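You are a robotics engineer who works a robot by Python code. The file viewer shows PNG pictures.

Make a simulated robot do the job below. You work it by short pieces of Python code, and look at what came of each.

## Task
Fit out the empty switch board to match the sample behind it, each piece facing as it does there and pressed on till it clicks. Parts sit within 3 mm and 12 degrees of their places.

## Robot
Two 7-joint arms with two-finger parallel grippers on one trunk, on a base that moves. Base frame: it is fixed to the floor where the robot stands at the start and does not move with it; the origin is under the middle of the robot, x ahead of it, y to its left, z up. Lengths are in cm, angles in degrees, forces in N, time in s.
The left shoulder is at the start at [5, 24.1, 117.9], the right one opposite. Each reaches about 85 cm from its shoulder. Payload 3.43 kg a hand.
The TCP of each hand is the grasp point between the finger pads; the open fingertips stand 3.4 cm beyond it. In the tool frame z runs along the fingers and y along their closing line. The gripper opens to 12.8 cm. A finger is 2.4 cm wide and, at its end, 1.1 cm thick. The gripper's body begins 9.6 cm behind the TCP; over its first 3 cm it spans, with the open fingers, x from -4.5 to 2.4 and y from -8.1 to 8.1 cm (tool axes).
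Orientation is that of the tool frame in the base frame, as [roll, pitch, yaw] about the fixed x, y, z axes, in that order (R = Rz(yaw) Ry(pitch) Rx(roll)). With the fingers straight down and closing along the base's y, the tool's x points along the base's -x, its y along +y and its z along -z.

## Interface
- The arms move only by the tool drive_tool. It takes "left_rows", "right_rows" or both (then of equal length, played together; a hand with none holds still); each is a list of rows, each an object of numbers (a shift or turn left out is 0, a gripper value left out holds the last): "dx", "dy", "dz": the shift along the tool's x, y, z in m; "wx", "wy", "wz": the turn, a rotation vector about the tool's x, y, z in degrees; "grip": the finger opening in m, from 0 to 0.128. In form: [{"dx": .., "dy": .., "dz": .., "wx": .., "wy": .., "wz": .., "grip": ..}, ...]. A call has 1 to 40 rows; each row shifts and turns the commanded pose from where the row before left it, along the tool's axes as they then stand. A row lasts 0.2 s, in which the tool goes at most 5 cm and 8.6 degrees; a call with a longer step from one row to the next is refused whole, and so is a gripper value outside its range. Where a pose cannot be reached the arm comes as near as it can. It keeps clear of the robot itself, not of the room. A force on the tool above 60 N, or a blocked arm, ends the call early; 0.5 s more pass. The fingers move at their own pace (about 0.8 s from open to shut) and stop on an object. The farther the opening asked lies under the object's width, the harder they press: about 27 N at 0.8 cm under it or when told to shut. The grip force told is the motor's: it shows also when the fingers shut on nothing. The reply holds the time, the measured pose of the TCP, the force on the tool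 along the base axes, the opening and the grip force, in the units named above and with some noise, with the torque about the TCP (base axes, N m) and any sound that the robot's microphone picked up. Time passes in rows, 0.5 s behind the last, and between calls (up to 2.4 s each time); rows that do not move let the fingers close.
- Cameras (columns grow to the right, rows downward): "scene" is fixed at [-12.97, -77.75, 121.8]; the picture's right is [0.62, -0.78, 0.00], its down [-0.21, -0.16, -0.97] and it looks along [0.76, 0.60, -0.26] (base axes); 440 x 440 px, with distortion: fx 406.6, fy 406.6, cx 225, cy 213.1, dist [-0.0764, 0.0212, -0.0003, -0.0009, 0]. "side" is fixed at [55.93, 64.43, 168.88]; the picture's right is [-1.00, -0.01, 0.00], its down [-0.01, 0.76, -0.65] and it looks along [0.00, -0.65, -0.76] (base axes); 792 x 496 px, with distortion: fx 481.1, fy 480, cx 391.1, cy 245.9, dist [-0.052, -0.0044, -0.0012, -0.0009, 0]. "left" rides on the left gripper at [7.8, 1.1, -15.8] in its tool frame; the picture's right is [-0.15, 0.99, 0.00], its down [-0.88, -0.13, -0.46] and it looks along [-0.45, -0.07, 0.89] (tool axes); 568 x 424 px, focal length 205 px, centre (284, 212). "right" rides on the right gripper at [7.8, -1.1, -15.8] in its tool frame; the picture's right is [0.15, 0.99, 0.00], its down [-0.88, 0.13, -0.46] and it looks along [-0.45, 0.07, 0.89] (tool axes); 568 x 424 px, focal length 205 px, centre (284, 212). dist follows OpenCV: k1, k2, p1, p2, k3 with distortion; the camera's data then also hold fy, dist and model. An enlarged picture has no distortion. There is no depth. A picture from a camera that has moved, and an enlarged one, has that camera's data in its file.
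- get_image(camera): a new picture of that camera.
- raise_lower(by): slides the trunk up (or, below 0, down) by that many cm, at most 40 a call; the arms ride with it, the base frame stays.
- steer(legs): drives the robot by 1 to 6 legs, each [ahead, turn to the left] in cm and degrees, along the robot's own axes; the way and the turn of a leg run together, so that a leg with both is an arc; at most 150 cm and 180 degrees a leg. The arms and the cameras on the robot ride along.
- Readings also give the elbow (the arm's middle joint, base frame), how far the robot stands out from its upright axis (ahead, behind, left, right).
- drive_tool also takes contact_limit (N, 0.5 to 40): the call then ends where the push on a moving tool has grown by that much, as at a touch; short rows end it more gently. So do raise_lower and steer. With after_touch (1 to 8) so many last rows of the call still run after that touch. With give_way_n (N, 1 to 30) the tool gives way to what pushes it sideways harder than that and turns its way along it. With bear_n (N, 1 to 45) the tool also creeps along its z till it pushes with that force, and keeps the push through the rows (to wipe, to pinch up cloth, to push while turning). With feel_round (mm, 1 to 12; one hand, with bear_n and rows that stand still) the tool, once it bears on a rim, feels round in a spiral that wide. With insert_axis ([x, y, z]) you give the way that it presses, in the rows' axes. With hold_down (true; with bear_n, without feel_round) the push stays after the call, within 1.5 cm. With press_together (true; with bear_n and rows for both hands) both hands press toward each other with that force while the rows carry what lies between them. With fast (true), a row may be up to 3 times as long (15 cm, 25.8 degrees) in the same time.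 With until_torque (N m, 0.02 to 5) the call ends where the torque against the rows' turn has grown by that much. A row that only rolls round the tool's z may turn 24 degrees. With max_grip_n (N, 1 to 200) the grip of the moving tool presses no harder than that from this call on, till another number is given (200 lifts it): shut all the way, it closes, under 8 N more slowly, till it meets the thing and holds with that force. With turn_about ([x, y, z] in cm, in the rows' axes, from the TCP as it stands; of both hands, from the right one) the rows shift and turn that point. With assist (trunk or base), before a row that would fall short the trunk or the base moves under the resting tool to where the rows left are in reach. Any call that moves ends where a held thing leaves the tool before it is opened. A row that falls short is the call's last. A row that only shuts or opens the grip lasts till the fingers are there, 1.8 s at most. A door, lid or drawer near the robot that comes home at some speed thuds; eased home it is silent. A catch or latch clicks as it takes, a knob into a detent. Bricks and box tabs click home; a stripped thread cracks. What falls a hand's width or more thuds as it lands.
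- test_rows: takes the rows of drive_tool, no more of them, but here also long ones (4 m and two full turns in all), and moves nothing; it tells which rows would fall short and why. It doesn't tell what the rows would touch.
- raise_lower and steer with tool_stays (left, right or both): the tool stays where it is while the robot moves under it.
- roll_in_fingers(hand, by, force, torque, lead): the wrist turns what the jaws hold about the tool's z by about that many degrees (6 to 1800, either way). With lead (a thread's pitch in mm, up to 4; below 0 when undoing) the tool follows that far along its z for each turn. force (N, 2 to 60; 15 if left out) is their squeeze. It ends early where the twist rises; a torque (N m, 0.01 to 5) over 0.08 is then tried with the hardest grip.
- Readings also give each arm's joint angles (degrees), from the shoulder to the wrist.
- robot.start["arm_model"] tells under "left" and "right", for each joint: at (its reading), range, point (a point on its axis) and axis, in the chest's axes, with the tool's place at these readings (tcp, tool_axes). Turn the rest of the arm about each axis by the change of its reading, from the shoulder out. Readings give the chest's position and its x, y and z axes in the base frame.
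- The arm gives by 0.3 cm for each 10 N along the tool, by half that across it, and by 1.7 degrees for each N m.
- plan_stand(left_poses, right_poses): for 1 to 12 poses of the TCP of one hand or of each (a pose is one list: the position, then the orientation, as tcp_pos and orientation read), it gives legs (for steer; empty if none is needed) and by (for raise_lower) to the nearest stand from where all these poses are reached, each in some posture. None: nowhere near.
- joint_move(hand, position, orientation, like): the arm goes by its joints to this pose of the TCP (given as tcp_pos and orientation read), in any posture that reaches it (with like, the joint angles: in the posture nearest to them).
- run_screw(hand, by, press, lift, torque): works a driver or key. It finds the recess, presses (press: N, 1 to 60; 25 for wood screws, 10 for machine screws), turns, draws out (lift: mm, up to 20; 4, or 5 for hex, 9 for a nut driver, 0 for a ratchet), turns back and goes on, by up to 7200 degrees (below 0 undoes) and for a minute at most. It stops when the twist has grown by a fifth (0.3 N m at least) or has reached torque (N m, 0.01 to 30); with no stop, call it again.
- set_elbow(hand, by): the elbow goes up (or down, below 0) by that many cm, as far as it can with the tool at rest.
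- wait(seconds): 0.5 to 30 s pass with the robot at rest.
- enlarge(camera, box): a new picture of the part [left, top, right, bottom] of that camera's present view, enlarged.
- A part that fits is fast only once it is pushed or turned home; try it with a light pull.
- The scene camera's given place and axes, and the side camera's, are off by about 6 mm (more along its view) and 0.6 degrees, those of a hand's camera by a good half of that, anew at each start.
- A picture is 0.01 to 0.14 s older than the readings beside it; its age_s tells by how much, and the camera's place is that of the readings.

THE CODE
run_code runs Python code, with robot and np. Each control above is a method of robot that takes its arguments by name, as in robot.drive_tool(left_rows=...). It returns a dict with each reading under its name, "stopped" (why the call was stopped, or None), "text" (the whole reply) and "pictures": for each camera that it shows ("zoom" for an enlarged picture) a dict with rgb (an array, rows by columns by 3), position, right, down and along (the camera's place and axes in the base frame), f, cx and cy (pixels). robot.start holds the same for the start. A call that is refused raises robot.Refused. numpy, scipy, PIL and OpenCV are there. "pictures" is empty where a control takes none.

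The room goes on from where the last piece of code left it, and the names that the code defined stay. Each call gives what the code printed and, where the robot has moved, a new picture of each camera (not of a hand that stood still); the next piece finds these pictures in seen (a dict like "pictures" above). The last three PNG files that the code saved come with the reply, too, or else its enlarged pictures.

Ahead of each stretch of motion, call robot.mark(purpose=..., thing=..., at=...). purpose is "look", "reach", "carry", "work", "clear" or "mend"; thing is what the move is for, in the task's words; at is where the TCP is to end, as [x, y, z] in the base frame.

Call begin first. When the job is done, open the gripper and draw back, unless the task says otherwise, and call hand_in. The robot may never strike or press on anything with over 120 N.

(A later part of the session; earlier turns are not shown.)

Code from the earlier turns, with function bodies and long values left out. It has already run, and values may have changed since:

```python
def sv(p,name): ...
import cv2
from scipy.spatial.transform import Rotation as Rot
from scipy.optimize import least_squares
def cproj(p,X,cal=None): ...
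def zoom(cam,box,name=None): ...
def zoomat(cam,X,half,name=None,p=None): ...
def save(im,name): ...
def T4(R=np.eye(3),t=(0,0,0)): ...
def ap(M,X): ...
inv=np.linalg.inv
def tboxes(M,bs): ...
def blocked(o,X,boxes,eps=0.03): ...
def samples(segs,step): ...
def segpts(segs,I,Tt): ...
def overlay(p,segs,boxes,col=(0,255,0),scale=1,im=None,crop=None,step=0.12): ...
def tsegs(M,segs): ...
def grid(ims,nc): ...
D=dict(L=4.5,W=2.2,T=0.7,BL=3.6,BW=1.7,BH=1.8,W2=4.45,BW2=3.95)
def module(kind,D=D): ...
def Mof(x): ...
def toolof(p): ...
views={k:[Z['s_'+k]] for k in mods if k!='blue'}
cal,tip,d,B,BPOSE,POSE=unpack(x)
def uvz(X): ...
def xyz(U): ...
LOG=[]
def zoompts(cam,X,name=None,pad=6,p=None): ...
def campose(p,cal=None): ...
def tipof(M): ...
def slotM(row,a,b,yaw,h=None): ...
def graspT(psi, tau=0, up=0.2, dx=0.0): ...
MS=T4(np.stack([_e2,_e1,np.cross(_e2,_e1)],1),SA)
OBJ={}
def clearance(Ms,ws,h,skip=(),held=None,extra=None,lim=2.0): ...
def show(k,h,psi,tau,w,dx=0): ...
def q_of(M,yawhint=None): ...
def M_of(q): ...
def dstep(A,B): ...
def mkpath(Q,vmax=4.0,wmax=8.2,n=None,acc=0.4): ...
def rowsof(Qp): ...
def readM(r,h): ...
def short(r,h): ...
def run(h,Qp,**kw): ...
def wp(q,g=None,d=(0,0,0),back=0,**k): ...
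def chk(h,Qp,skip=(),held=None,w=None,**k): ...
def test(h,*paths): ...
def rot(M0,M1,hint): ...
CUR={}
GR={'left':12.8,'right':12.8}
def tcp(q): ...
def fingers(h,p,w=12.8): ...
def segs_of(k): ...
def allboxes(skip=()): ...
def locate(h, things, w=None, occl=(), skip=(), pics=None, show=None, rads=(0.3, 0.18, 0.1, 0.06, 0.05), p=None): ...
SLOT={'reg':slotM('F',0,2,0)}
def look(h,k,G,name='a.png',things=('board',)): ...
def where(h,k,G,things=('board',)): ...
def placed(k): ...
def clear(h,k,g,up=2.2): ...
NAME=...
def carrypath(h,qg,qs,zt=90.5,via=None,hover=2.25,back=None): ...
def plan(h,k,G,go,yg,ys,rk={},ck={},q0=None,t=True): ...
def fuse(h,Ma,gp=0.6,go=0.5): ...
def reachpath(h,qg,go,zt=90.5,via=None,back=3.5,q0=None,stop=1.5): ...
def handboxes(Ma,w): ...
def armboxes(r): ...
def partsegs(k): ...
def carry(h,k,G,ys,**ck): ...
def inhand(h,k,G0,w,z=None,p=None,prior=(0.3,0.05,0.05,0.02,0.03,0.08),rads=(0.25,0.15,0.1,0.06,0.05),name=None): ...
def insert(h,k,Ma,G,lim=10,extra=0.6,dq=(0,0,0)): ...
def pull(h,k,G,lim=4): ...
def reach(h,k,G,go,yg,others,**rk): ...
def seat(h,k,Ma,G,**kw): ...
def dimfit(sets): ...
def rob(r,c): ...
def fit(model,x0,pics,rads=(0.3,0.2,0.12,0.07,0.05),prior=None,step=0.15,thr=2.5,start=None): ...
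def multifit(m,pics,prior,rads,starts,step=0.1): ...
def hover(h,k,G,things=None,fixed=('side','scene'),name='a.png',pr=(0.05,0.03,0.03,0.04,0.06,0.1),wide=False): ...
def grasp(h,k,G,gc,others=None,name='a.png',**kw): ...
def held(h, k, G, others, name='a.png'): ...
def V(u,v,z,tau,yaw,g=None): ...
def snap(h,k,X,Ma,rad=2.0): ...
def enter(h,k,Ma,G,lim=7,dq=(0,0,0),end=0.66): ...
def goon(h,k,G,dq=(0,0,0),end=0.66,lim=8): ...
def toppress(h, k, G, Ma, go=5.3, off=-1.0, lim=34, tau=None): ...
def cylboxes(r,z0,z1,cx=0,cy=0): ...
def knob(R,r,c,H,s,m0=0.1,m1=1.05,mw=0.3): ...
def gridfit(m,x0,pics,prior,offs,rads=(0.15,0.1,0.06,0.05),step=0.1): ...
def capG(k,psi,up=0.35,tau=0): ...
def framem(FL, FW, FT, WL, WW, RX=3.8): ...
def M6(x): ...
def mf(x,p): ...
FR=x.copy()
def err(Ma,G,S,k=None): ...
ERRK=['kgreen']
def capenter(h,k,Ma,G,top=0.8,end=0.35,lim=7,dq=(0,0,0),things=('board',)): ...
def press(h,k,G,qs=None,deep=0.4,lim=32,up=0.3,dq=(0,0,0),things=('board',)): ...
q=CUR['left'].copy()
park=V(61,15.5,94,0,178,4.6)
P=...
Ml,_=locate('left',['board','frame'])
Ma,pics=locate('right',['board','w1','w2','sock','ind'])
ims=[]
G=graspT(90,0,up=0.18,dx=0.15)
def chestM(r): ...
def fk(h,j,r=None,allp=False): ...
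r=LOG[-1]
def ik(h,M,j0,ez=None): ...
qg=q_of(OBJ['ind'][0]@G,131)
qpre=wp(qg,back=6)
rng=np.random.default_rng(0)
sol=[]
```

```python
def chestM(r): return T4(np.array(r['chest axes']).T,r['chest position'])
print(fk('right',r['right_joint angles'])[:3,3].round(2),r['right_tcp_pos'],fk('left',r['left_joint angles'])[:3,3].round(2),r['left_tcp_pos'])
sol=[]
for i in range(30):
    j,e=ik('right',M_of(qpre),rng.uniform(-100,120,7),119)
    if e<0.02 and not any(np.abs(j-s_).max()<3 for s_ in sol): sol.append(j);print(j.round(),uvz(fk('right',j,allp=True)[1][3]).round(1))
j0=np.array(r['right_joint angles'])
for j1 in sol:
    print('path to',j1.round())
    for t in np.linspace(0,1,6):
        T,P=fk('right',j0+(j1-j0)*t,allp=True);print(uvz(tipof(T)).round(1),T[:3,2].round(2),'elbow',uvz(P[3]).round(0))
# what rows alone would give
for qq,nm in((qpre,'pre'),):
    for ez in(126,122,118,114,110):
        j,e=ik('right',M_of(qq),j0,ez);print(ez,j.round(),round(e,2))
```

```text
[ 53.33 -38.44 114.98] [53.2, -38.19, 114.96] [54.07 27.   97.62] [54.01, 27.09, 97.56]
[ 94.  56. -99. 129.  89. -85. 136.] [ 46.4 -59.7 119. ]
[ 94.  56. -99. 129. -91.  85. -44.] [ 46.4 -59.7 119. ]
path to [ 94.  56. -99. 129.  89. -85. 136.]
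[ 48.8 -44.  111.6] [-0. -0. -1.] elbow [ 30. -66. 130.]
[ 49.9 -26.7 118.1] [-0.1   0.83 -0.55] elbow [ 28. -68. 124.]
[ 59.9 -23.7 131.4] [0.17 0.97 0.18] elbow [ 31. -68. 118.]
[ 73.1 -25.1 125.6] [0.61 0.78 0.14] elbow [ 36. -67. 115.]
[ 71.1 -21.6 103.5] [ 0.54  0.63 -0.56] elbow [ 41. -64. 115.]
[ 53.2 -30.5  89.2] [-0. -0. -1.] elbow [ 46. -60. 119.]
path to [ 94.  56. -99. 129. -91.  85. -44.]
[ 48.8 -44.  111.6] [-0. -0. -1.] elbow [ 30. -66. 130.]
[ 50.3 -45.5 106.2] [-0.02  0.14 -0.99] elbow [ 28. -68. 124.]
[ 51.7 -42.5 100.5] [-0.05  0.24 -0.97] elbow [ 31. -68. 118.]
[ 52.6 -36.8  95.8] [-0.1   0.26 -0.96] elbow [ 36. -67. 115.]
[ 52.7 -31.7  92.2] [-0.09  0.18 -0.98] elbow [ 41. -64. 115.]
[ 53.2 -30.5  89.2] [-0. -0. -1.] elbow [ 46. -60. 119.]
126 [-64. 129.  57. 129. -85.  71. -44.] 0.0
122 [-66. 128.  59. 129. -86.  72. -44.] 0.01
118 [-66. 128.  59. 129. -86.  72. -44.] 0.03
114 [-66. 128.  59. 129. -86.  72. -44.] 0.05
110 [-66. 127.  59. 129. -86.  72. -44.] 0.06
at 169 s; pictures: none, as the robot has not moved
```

```python
qpre=wp(qg,back=8);j1,e=ik('right',M_of(qpre),np.array([94,56,-99,129,-91,85,-44.]),120);print(j1.round(),e)
print(clearance([fk('right',j0+(j1-j0)*t) for t in np.linspace(0,1,15)],12.8,'right',lim=5))
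Mp=M_of(qpre)
robot.mark(purpose='reach',thing='indicator module',at=tcp(qg))
r=robot.joint_move(hand='right',position=[float(a) for a in Mp[:3,3]],orientation=[180.0,0.0,float(qpre[5])],like=[float(a) for a in j1]);LOG.append(r);short(r,'right')
CUR['right']=qpre.copy()
Ma,pics=locate('right',['board','ind','w1','w2','sock']);fuse('right',Ma,0.7,0.3)
P1=plan('right','ind',G,5.3,131,96,rk=dict(via=[],back=3),ck=dict(zt=90.8,hover=2.7))
```

```text
[ 97.  56. -97. 129. -88.  86. -44.] 9.548854507102078e-08
{'sample': (3.99, 14)}
t 172.8 right tip [ 53.27 -30.54  91.09] ori [179.9, 0.0, 130.8] F [-0.8, 0.5, -0.4] T [0.0, -0.01, -0.03] w 12.79 gf 0.1 j [92.7, 57.0, -93.0, 129.5, -89.5, 88.5, -44.4] chest 118.23 | ['stops so far: 3']
locate [-0.11  0.01  0.01  0.03  0.   -0.09] n 714 med 0.28 inl 1.0
actual-believed uvz [-0.04  0.02  0.01] rpy [-0.15  0.14  0.13]
yaws 131 131 96
4 rows; clearance {'board': (0.3, 4.0), 'ind': (1.02, 4.0)} reach 30.5
11 rows; clearance {'board': (0.67, 1.0), 'fh': (0.35, 11.0)} reach 46.9
seated {'board': (0.18, 0), 'fh': (0.43, 0)}
TEST: every row is in reach
at 173 s; pictures: scene, right, side, 529_zoom.png, 530_zoom.png, 531_zoom.png
```

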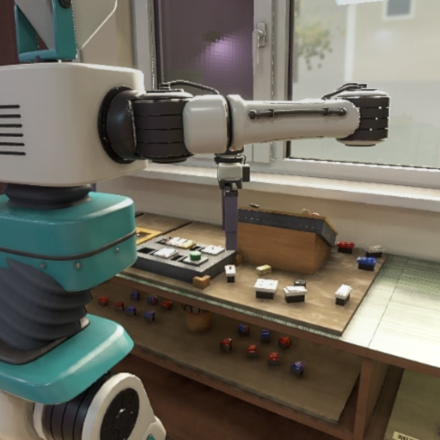

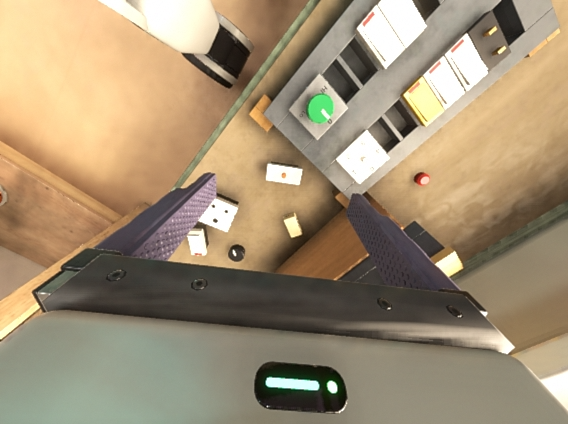

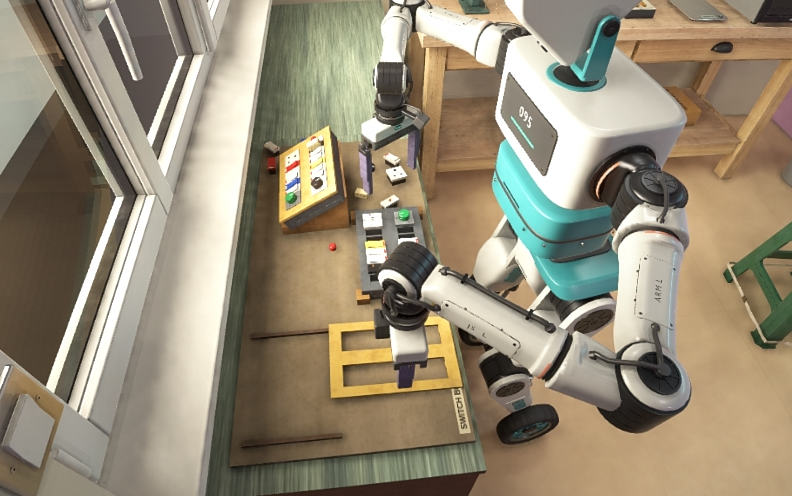

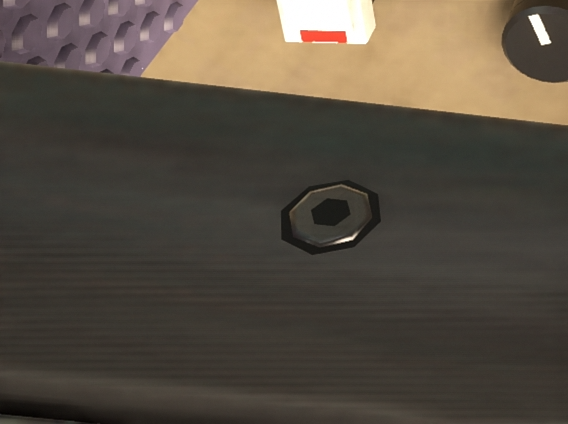

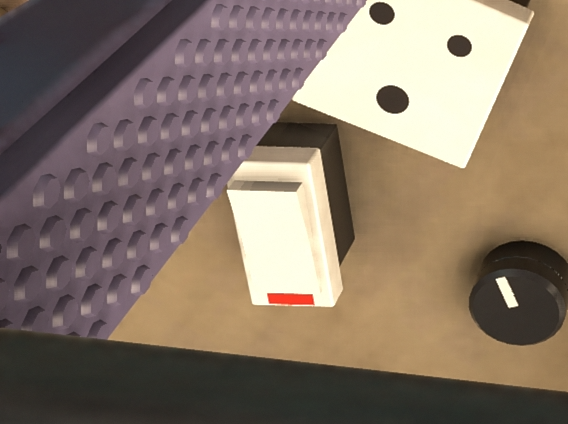

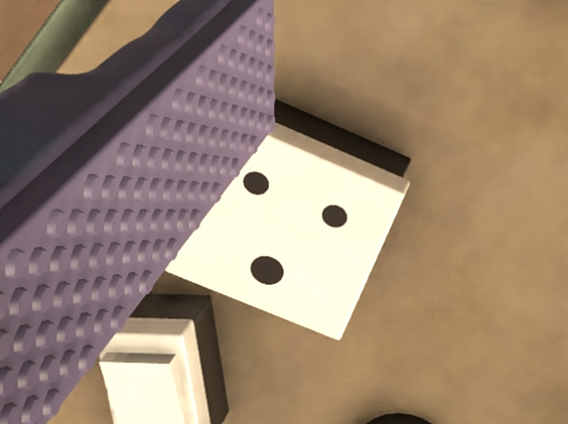

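```python
for k in('kblack','fuse','lens'): snap('right',k,OBJ[k][0][:3,3],Ma,2)
G=graspT(90,0,up=0.18,dx=0.12);qg=q_of(OBJ['ind'][0]@G,131);q=CUR['right']
P=np.array([wp(q,12.8)]+[wp(qg,5.15,back=b) for b in(7.6,7.0,6.3,5.6,4.9,4.1,3.3,2.6,2.1)])
r=run('right',P)
Ma,pics=locate('right',['ind','board','sock'],show='a.png');fuse('right',Ma,0.9,0.5)
print(clearance([M_of(qg)],5.15,'right',skip=('mat',)))
z=pics[0][1];Mt=toolof(z);z2=dict(z);z2.pop('dn')
z3_=zoom('right',[232,150,336,228]);im=cv2.resize(z3_['rgb'].astype(np.uint8),None,fx=1.6,fy=1.6,interpolation=cv2.INTER_CUBIC)
for sx,sy in((1,-1),(-1,-1),(1,1),(-1,1)):
    u,v=cproj(z3_,ap(toolof(z3_),[sx*1.18,sy*(r['right_grip_width']/2+0.07),3.4]))*1.6;cv2.circle(im,(int(u),int(v)),2,(0,255,0),-1)
save(im,'b.png')
```

```text
t 174.9 right tip [ 53.35 -30.63  85.2 ] ori [-180.0, 0.0, 130.8] F [-0.3, 0.3, -0.6] T [0.01, -0.01, 0.03] w 5.16 gf 0.1 j [87.3, 56.4, -99.4, 128.2, -98.5, 81.9, -44.3] chest 117.88 | ["right joints allow a turn about the tool's z of: [210.0, -120.0]", 'stops so far: 3']
locate [ 0.04  0.09  0.09  0.02 -0.01 -0.07] n 480 med 0.34 inl 1.0
actual-believed uvz [ 0.04 -0.08 -0.03] rpy [-0.04  0.1   0.13]
{'board': (0.35, 0), 'ind': (0.36, 0)}
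at 175 s; pictures: scene, right, side, a.png, b.png
```

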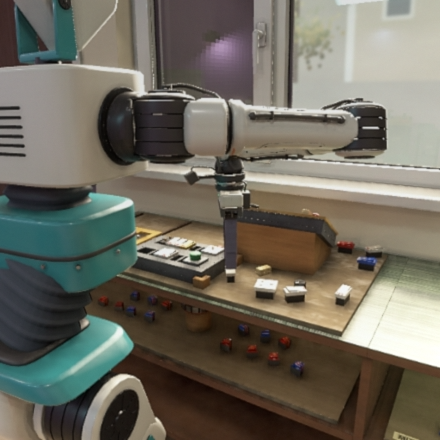

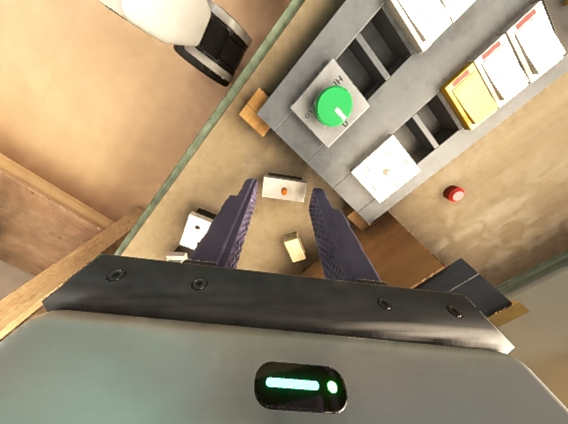

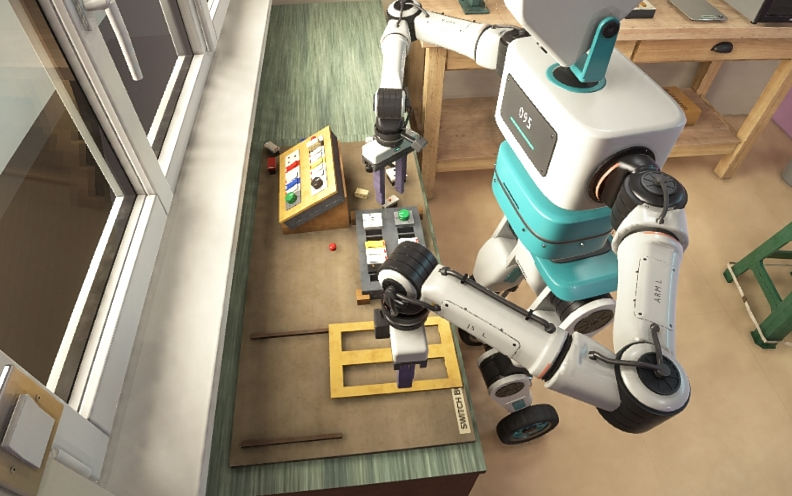

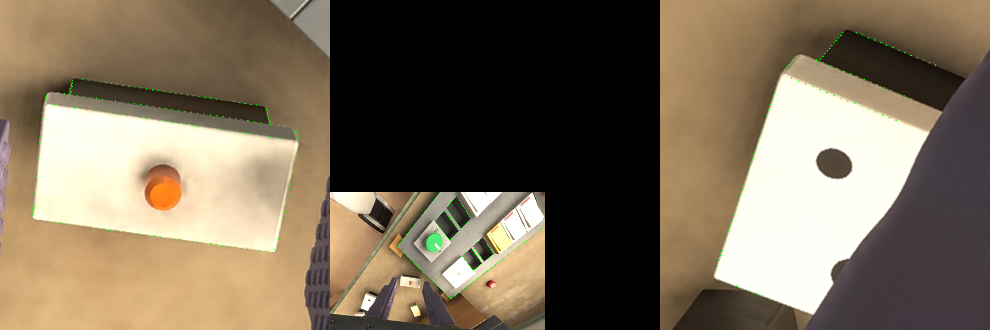

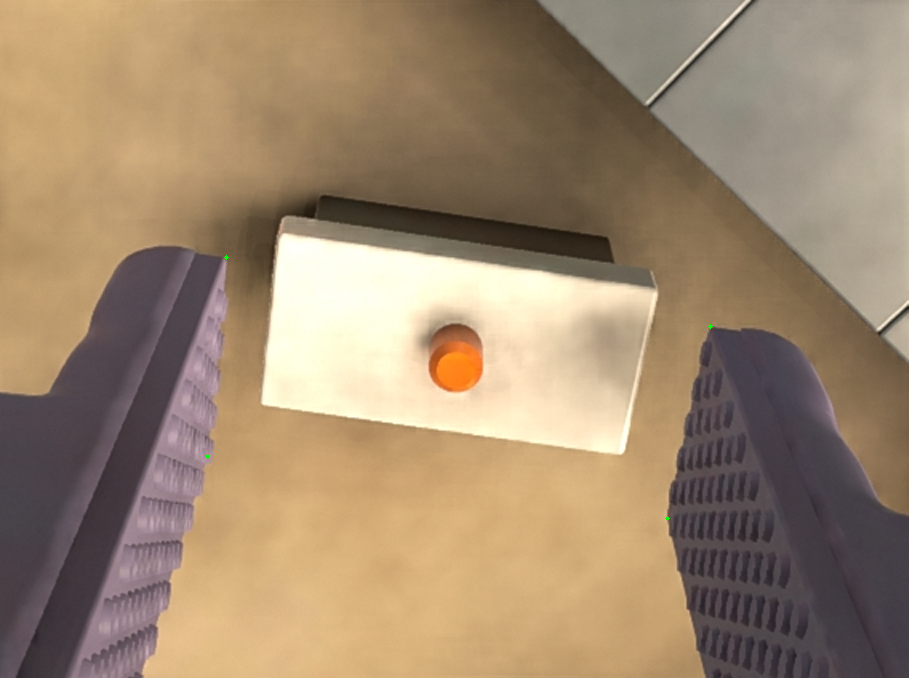

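```python
def zoomvis(h,sg,p,bx,pad=4):
    I,Tt=samples(sg,0.3);X,_=segpts(sg,I,Tt);o,R=campose(p);ok=((X-o)@R)[:,2]>2;X=X[ok]
    uv=cproj(p,X);H,W=p['rgb'].shape[:2];ok=(uv[:,0]>0)&(uv[:,0]<W)&(uv[:,1]>0)&(uv[:,1]<H)&~blocked(o,X,bx)
    if ok.sum()<8:return None
    return zoompts(h,X[ok],p=p,pad=pad)
src=open('lib4.py').read()
src=src.replace("    pics=pics or [(k,zoompts(h,segs_of(k),p=p,pad=5)) for k in things]\n    bx=allboxes(skip)+fingers(h,p,w)+list(occl);","    bx=allboxes(skip)+fingers(h,p,w)+list(occl)\n    pics=pics or [(k,z) for k,z in [(k,zoomvis(h,segs_of(k),p,bx,5)) for k in things] if z is not None]\n    ")
open('lib4.py','w').write(src);exec(src)
Gm=grasp('right','ind',G,3.4,others=['board','sock'])
assert abs(LOG[-1]['right_grip_width']-4.4)<0.12
r=carry('right','ind',Gm,96,zt=90.8,hover=2.7)
Ma,Gm=hover('right','ind',Gm,name='b.png');fuse('right',Ma,0,0)
```

```text
t 176.9 right tip [ 53.15 -30.37  83.22] ori [180.0, 0.1, 130.2] F [0.2, -0.4, 0.5] T [0.04, 0.01, -0.02] w 4.39 gf 26.0 j [84.7, 55.7, -100.7, 127.4, -101.8, 79.9, -43.3] chest 117.88 | ["right joints allow a turn about the tool's z of: [220.0, -130.0]", 'stops so far: 3']
locate [ 0.03  0.02 -0.08  0.07 -0.02  0.03] n 347 med 0.38 inl 1.0
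actual-believed uvz [-0.06  0.03  0.01] rpy [ 0.02  0.05 -0.39]
held [-0.02 -0.04  0.01  0.    0.   -0.03] {'n': 196, 'tot': 197, 'med': 0.31, 'inl': 0.99, 'good': 195} against plan [-0.08 -0.04  0.02] tau 0.05
11 rows; clearance {'board': (0.57, 1.0), 'fh': (0.35, 11.0)} reach 46.9
t 179.5 right tip [58.29 -5.57 87.56] ori [-179.9, 0.0, 96.2] F [0.5, -0.1, 1.0] T [0.03, 0.0, -0.01] w 4.39 gf 25.4 j [90.0, 7.4, -95.6, 87.8, -89.8, 84.4, -1.9] chest 117.77 | ["right joints allow a turn about the tool's z of: [170.0, -170.0]", 'stops so far: 3']
locate [-0.   -0.02  0.11 -0.   -0.   -0.03] n 213 med 0.21 inl 1.0
all cams [-0.02 -0.01  0.05  0.    0.03 -0.06] {'n': 367, 'tot': 415, 'med': 0.56, 'inl': 0.95, 'good': 347}
part against slot: body bottom [-0.02 -0.03  0.89] rpy [ 0.13 -0.03  0.11]
actual-believed uvz [-0.01 -0.02  0.05] rpy [-0.03 -0.1   0.05]
at 180 s; pictures: scene, right, side, a.png, b.png
```

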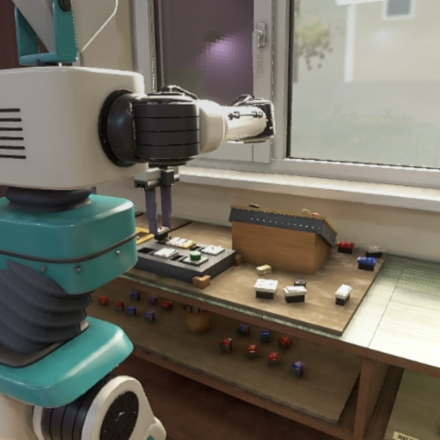

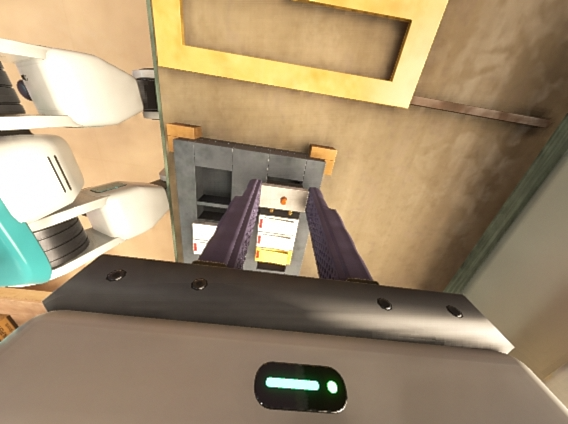

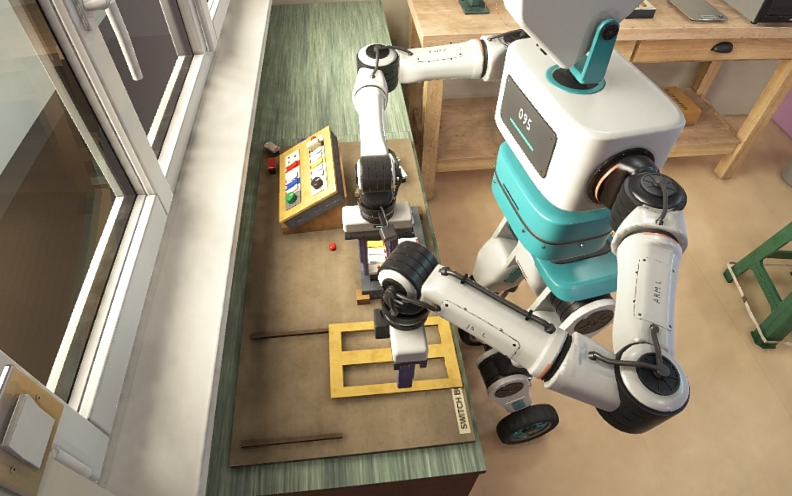

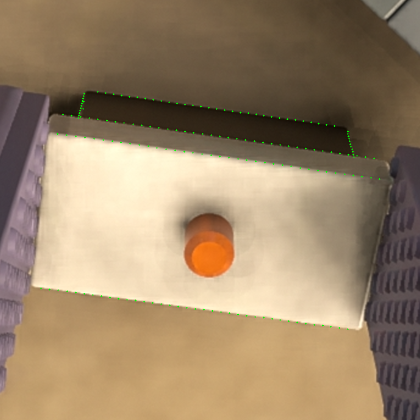

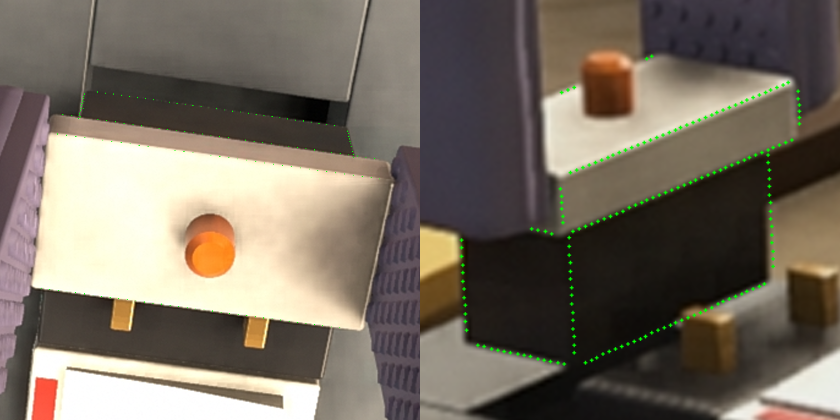

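```python
def seat(h,k,Ma,G,dq=(0,0,0),**kw):
    r,Ma,qs=enter(h,k,Ma,G,dq=dq,lim=9)
    if CUR[h][2]-qs[2]>0.95: print('NOT IN');return r,Ma
    robot.mark(purpose='work',thing=NAME[k],at=tcp(qs))
    r,Ma=press(h,k,G,qs,**kw)
    sv(zoomat('scene',SLOT[k][:3,3],37),'c.png');return r,Ma
r,Ma=seat('right','ind',Ma,Gm,dq=(0,-0.02,0))
```

```text
t 181.5 right tip [58.39 -5.66 85.76] ori [-179.9, 0.1, 96.2] F [-1.6, -0.9, 2.5] T [-0.01, 0.05, -0.02] w 4.39 gf 25.7 j [88.3, 7.0, -96.9, 87.0, -91.3, 82.9, -2.2] chest 117.77 | ["right joints allow a turn about the tool's z of: [170.0, -170.0]", 'stops so far: 3']
locate [ 0.11  0.05  0.05  0.   -0.   -0.02] n 191 med 0.18 inl 1.0
part against slot: body bottom [ 0.02 -0.02 -1.  ] rpy [-0.03  0.04  0.11]
t 184.0 right tip [58.37 -5.68 85.14] ori [-179.9, 0.0, 96.2] F [0.9, -0.7, -4.0] T [0.01, 0.03, -0.05] w 4.39 gf 25.5 j [87.8, 7.1, -97.2, 87.0, -91.8, 82.4, -2.1] chest 117.76 | ["right joints allow a turn about the tool's z of: [170.0, -170.0]", 'heard: snap', 'stops so far: 3']
locate [ 0.03  0.05  0.03 -0.   -0.   -0.02] n 179 med 0.22 inl 1.0
part against slot: body bottom [ 0.04  0.   -1.67] rpy [0.1  0.03 0.08]
at 184 s; pictures: scene, right, side, c.png
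```

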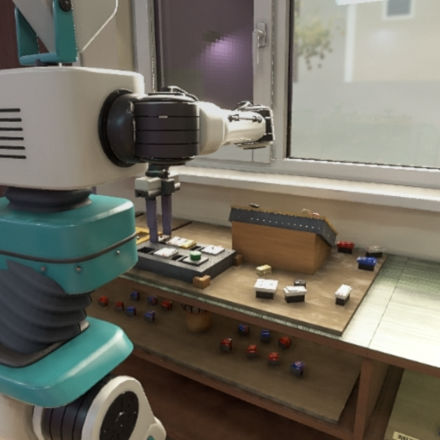

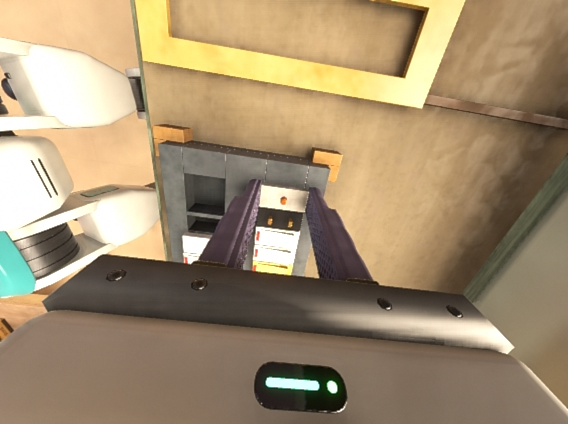

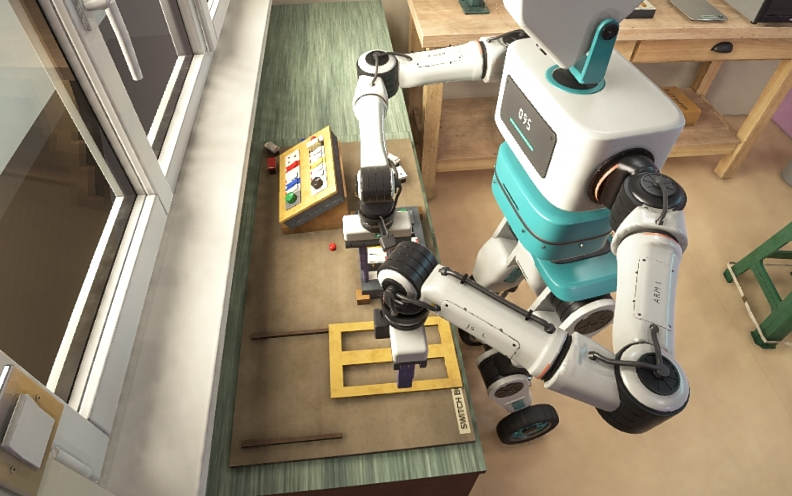

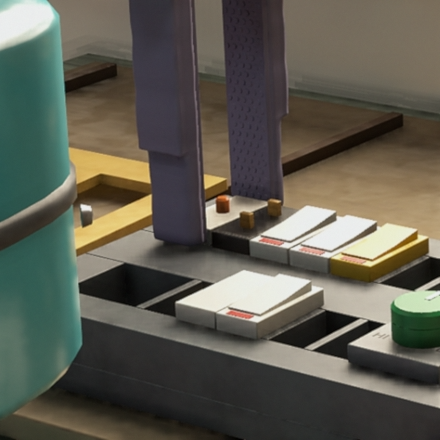

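```python
placed('ind')
G=graspT(270,0,up=0.18,dx=-0.18)
vr=[V(57.5,-16,89.5,0,85,5.5),V(59,-42,89.5,0,48,5.7),V(66,-55.5,89,0,18,5.7)]
vc=[V(66,-55.5,89,0,18),V(56,-44,90.5,0,48),V(51,-25,91,0,87)]
P1=plan('right','blue',G,5.7,8,96,q0=wp(CUR['right'],back=2.2),rk=dict(via=vr),ck=dict(via=vc,hover=2.9))
```

```text
yaws 96 9 96
19 rows; clearance {'ind': (1.88, 0.0), 'fh': (1.6, 0.5), 'sample': (1.91, 14.0), 'blue': (1.12, 19.0)} reach 54.8
18 rows; clearance {'kgreen': (1.69, 15.0), 'w6': (0.47, 18.0), 'board': (1.09, 18.0)} reach 54.9
seated {'board': (0.18, 0), 'yel': (1.36, 0), 'w6': (0.63, 0)}
TEST: every row is in reach
at 184 s; pictures: scene, side
```

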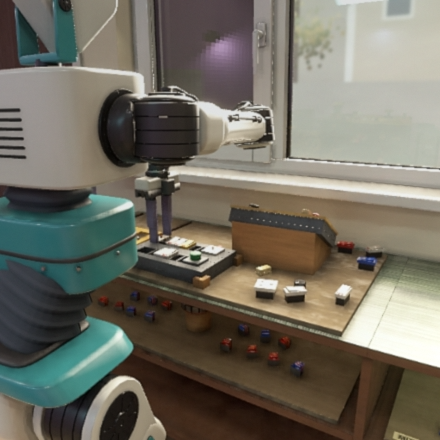

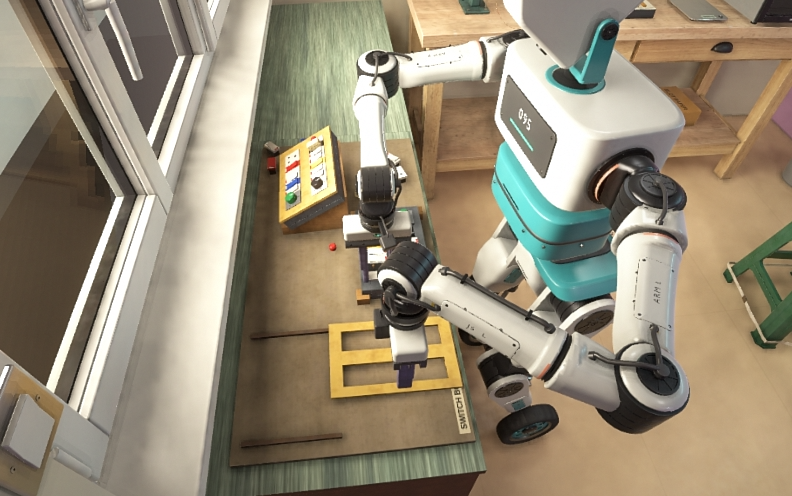

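```python
vr[2]=V(65,-56,89,0,18,5.7)
r=clear('right','ind',5.4)
Ma,pics=reach('right','blue',G,5.7,8,['w3','red'],via=vr)
```

```text
t 186.1 right tip [58.45 -5.46 87.52] ori [-179.9, 0.0, 96.2] F [0.1, 0.3, 0.0] T [0.0, -0.01, 0.01] w 5.39 gf 0.1 j [89.8, 7.3, -95.5, 87.6, -89.9, 84.5, -2.0] chest 117.77 | ["right joints allow a turn about the tool's z of: [170.0, -170.0]", 'stops so far: 3']
19 rows; clearance {'blue': (1.12, 19.0)} reach 54.8
t 190.2 right tip [ 75.11 -56.85  84.56] ori [179.8, 0.4, 8.5] F [0.5, -0.1, -0.2] T [0.0, -0.03, 0.0] w 5.72 gf 0.0 j [86.1, 58.0, -96.7, 60.7, -86.9, 80.7, 8.1] chest 117.94 | ["right joints allow a turn about the tool's z of: [160.0, -180.0]", 'stops so far: 3']
locate [ 0.09 -0.05  0.12 -0.    0.02 -0.02] n 347 med 0.31 inl 1.0
actual-believed uvz [-0.1   0.14 -0.12] rpy [-0.13  0.45 -0.13]
at 190 s; pictures: scene, right, side, a.png
```

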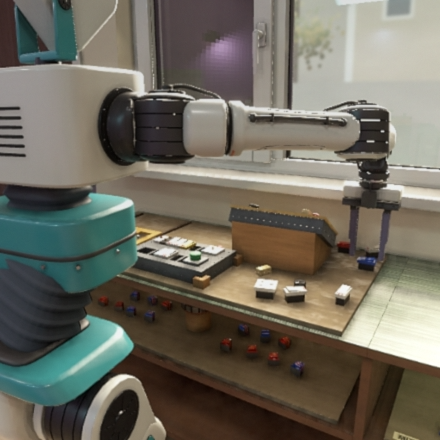

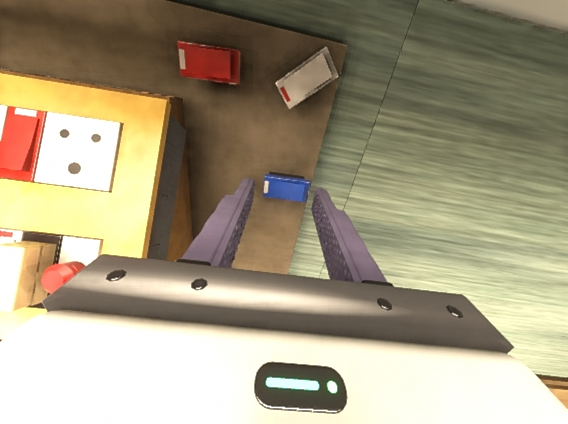

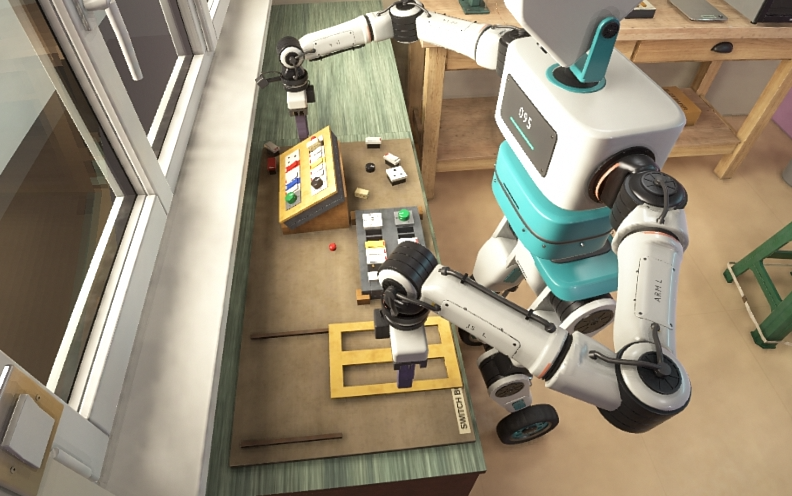

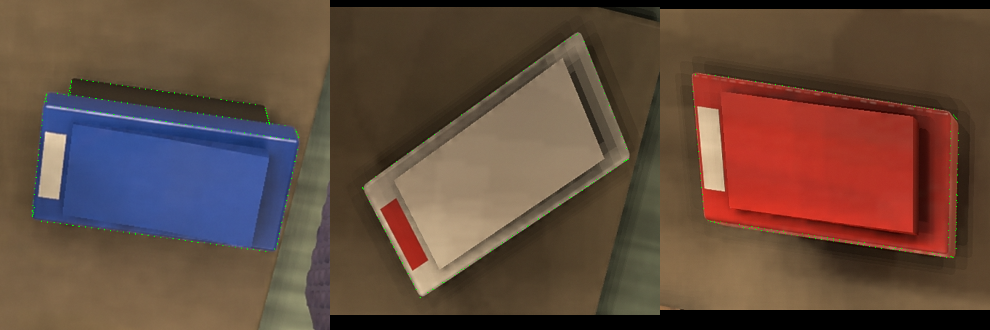

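```python
zsmp=snap('right','sample',ap(MS,[12,4,0]),Ma,6)
sg,bx=framem(*FR[6:]);MSF=MS@T4(np.eye(3),(8.11,12.6,0))
save(overlay(zsmp,tsegs(MSF,sg),tboxes(MSF,bx),scale=1.5),'c.png')
Gm=grasp('right','blue',G,3.4,others=['w3','red'])
assert abs(LOG[-1]['right_grip_width']-4.4)<0.12
r=carry('right','blue',Gm,96,via=vc,hover=2.9)
Ma,Gm=hover('right','blue',Gm,name='b.png');fuse('right',Ma,0,0)
```

```text
t 191.9 right tip [ 75.28 -56.87  83.33] ori [180.0, -0.1, 8.4] F [-0.6, 0.4, 0.7] T [-0.01, -0.03, 0.01] w 4.39 gf 26.5 j [84.5, 57.4, -96.6, 59.4, -86.7, 78.7, 7.3] chest 117.94 | ["right joints allow a turn about the tool's z of: [160.0, -180.0]", 'stops so far: 3']
locate [ 0.09 -0.11  0.02  0.01 -0.   -0.03] n 219 med 0.29 inl 1.0
actual-believed uvz [ 0.17 -0.03  0.05] rpy [ 0.14 -0.08 -0.16]
held [ 0.   -0.01  0.01 -0.    0.03  0.11] {'n': 196, 'tot': 197, 'med': 0.4, 'inl': 0.91, 'good': 179} against plan [-0.17 -0.01  0.06] tau -0.08
18 rows; clearance {'kgreen': (1.64, 15.0), 'w6': (0.47, 18.0), 'board': (1.09, 18.0)} reach 54.9
t 195.9 right tip [ 50.78 -17.21  87.81] ori [179.9, 0.2, 96.3] F [0.0, -1.0, -0.1] T [0.02, 0.03, 0.02] w 4.39 gf 27.0 j [91.3, 28.8, -96.6, 121.2, -92.2, 84.4, 10.0] chest 117.39 | ["right joints allow a turn about the tool's z of: [160.0, -180.0]", 'stops so far: 3']
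locate [ 0.17  0.01  0.14  0.01 -0.01  0.  ] n 368 med 0.11 inl 1.0
all cams [ 0.   -0.02  0.02 -0.01  0.06  0.03] {'n': 369, 'tot': 389, 'med': 0.26, 'inl': 0.98, 'good': 360}
part against slot: body bottom [0.05 0.15 1.03] rpy [0.08 0.07 0.03]
actual-believed uvz [-0.03 -0.15 -0.05] rpy [-0.05  0.14  0.06]
at 196 s; pictures: scene, right, side, c.png, a.png, b.png
```

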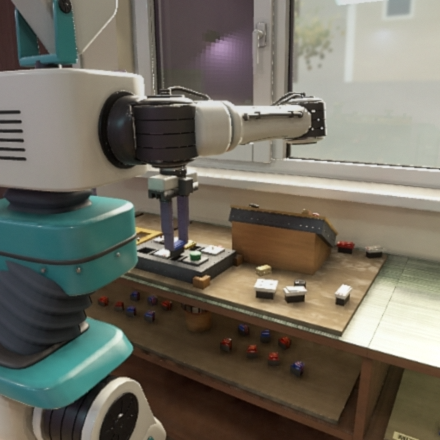

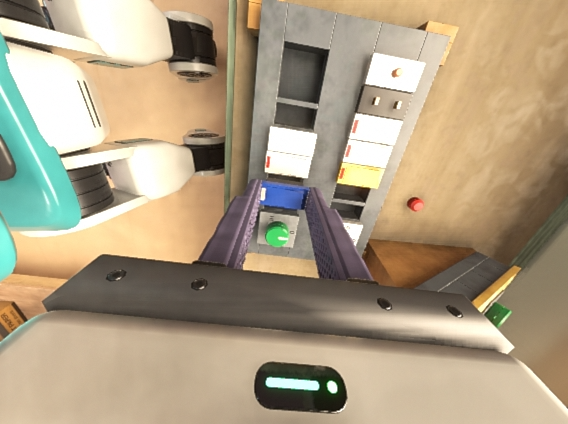

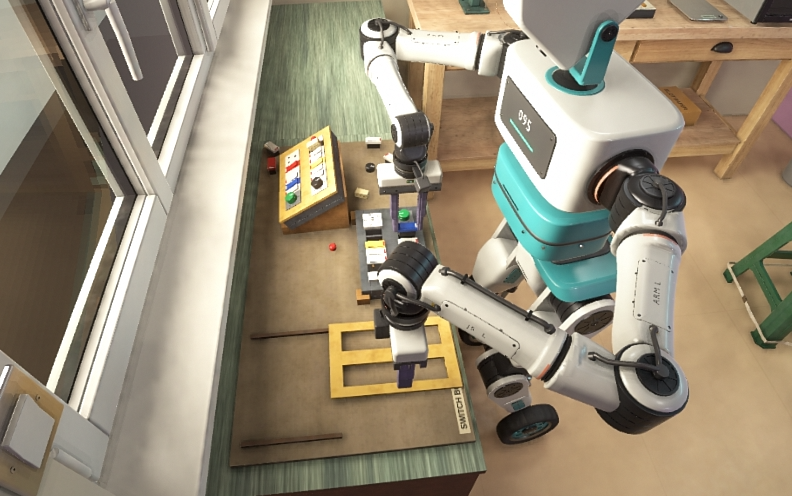

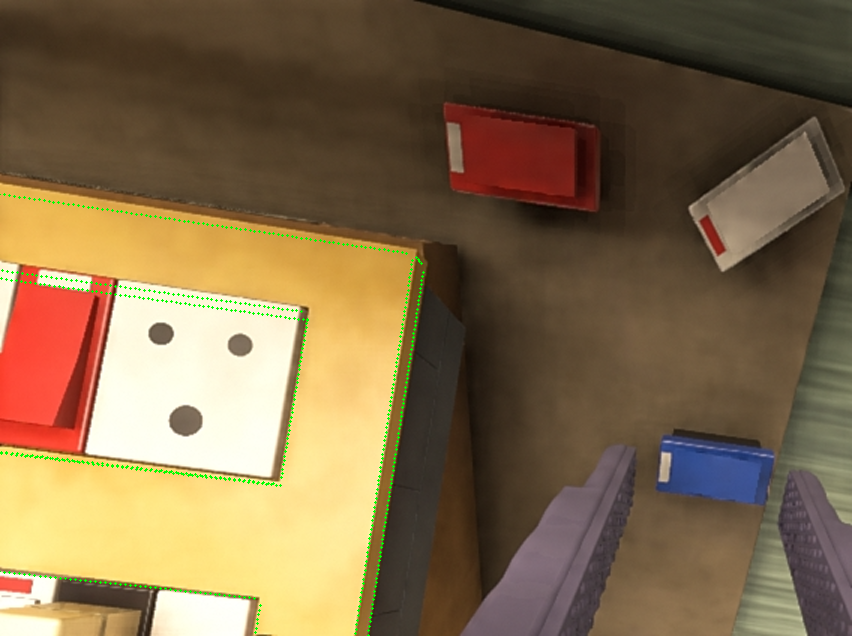

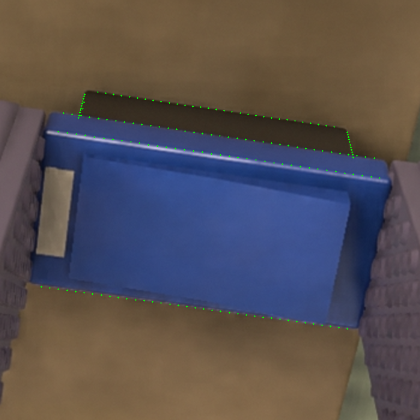

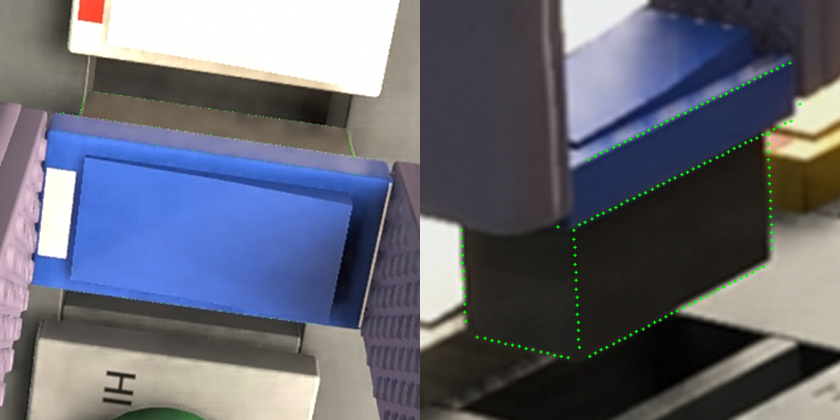

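```python
print('part in the tool frame',inv(Gm)[:3,3].round(2),'tips over the underside',round(inv(Gm)[2,3]+D['T']-3.4,2))
def enter(h,k,Ma,G,lim=7,dq=(0,0,0),end=0.66):
    CUR[h]=q_of(Ma,CUR[h][5]);qs=wp(q_of(SLOT[k]@G,CUR[h][5]),d=dq);z0=CUR[h][2]-qs[2]
    z1=max(z0-0.15,min(z0,2.0));zs=[z1]
    while zs[-1]>2.3: zs.append(max(zs[-1]-0.4,2.05))
    zs+=[z for z in(1.85,1.65,1.35,1.05,0.82,0.62,0.45) if z>end+0.08]+[end]
    P=np.array([CUR[h]]+[wp(qs,d=(0,0,z)) for z in zs])
    robot.mark(purpose='carry',thing=NAME[k],at=tcp(qs))
    r=run(h,P,contact_limit=lim)
    Ma=where(h,k,G);q=q_of(Ma,qs[5])
    CUR[h]=np.r_[qs[:2],q[2] if r['stopped'] else 0.5*(qs[2]+end)+0.5*(q[2]-0.03*r[h+'_contact_force'][2]),qs[3:]]
    return r,Ma,qs
r,Ma,qs=enter('right','blue',Ma,Gm,lim=13,dq=(0,-0.02,0),end=0.28)
sv(zoomat('scene',SLOT['blue'][:3,3],37),'c.png')
```

```text
part in the tool frame [ 0.02 -0.03  2.91] tips over the underside 0.25
t 198.1 right tip [ 50.78 -17.05  85.62] ori [179.8, 0.2, 96.3] F [0.5, -1.4, 7.8] T [-0.03, 0.02, -0.02] w 4.39 gf 26.5 j [88.9, 28.2, -98.6, 120.4, -95.6, 82.8, 10.2] chest 117.4 | ["right joints allow a turn about the tool's z of: [160.0, -180.0]", 'stops so far: 3']
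locate [ 0.07  0.1   0.05  0.01 -0.01  0.  ] n 358 med 0.14 inl 1.0
part against slot: body bottom [ 0.02  0.01 -1.12] rpy [0.1  0.2  0.03]
at 198 s; pictures: scene, right, side, c.png
```

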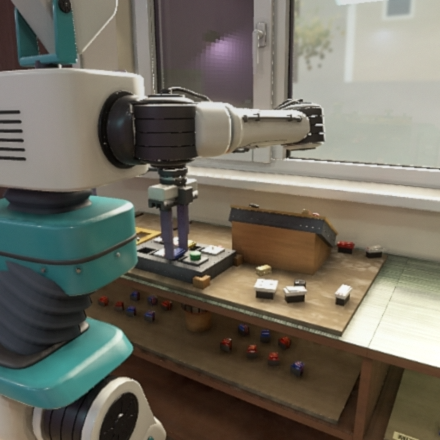

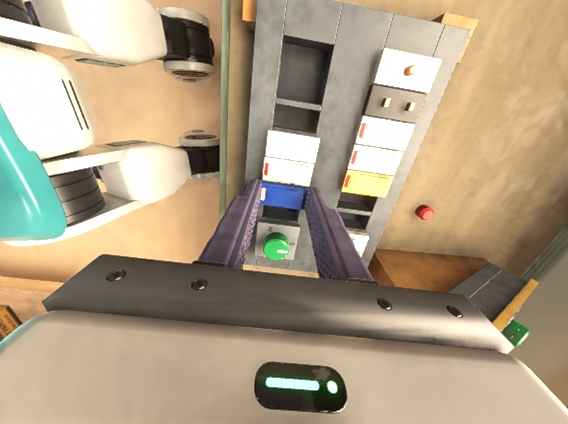

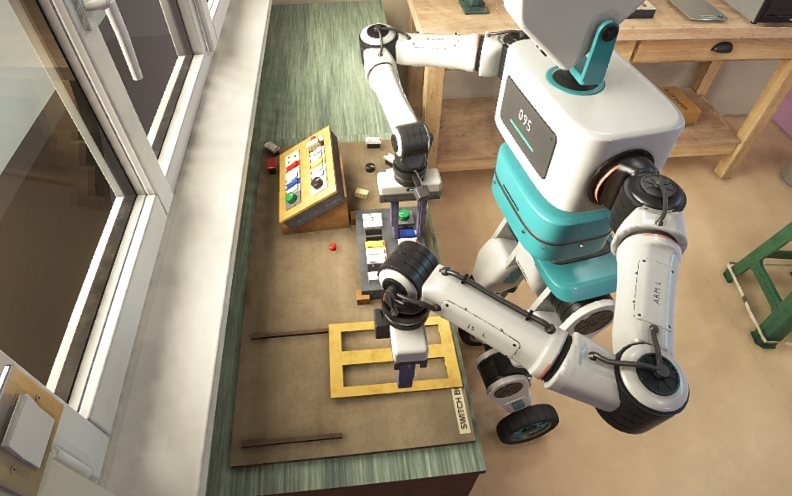

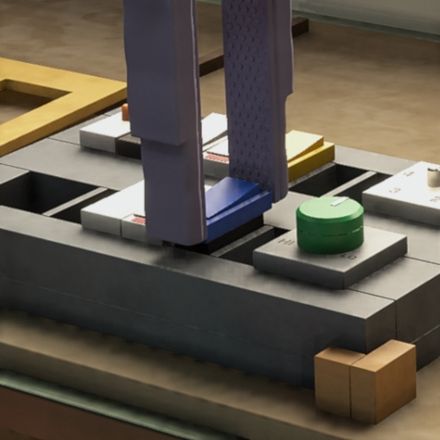

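```python
def toppress(h,k,G,Ma,go=5.3,off=-1.0,lim=34,deep=0.45):
    qa=q_of(Ma,CUR[h][5]);q=CUR[h].copy();zp=(Ma@inv(G))[2,3];S=SLOT[k]
    yaw=q[5];top=S[:3,3]+xyz([off,0,0])
    def Q(z,g): return np.r_[top[:2],z,180,0,yaw,g]
    zt=zp+0.47+0.45
    n=wp(q,GR[h],z=qa[2]-0.05);o=n.copy();o[6]=go;u=o.copy();u[2]=zt+1.2*abs(np.sin(np.radians(q[4])))
    P=np.vstack([wp(q,GR[h]),n,o,mkpath([o,u],vmax=1.2,acc=0.8)[1:]])
    B=mkpath([u,Q(zt,0)],vmax=1.0,acc=0.8,wmax=7)[1:];P=np.vstack([P,B,B[-1:],B[-1:]])
    robot.mark(purpose='work',thing=NAME[k],at=tcp(Q(S[2,3]+0.45,0)))
    r=run(h,P)
    z1=S[2,3]+0.3-deep;zs=np.linspace(zt,z1,int(np.ceil((zt-z1)/0.24))+1)[1:]
    r=run(h,np.array([Q(zt,0)]+[Q(z,0) for z in zs]),contact_limit=lim)
    Ma,_=locate(h,['board'],w=0);print('tip against the head top',uvz(tipof(Ma)-S[:3,3]).round(2))
    sv(zoomat('scene',S[:3,3],37),'c.png');return r
r=toppress('right','blue',Gm,Ma)
```

```text
t 200.6 right tip [ 49.71 -17.05  87.06] ori [-180.0, -0.3, 96.5] F [-0.5, 0.2, -0.2] T [-0.01, -0.02, -0.01] w 0.0 gf 19.7 j [90.1, 28.6, -97.0, 122.8, -93.7, 83.8, 12.0] chest 117.39 | ["right joints allow a turn about the tool's z of: [160.0, -180.0]", 'stops so far: 3']
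t 202.5 right tip [ 49.65 -17.05  85.86] ori [179.7, -0.3, 96.4] F [-2.4, -2.4, 13.1] T [-0.11, -0.08, -0.05] w 0.0 gf 19.5 j [90.2, 28.2, -99.2, 122.7, -95.1, 82.0, 12.4] chest 117.3 | ["right joints allow a turn about the tool's z of: [160.0, -180.0]", 'heard: snap', 'stops so far: 3']
locate [-0.04 -0.09  0.05  0.01 -0.    0.  ] n 358 med 0.15 inl 1.0
tip against the head top [-1.09 -0.02  0.4 ]
at 202 s; pictures: scene, right, side, c.png
```

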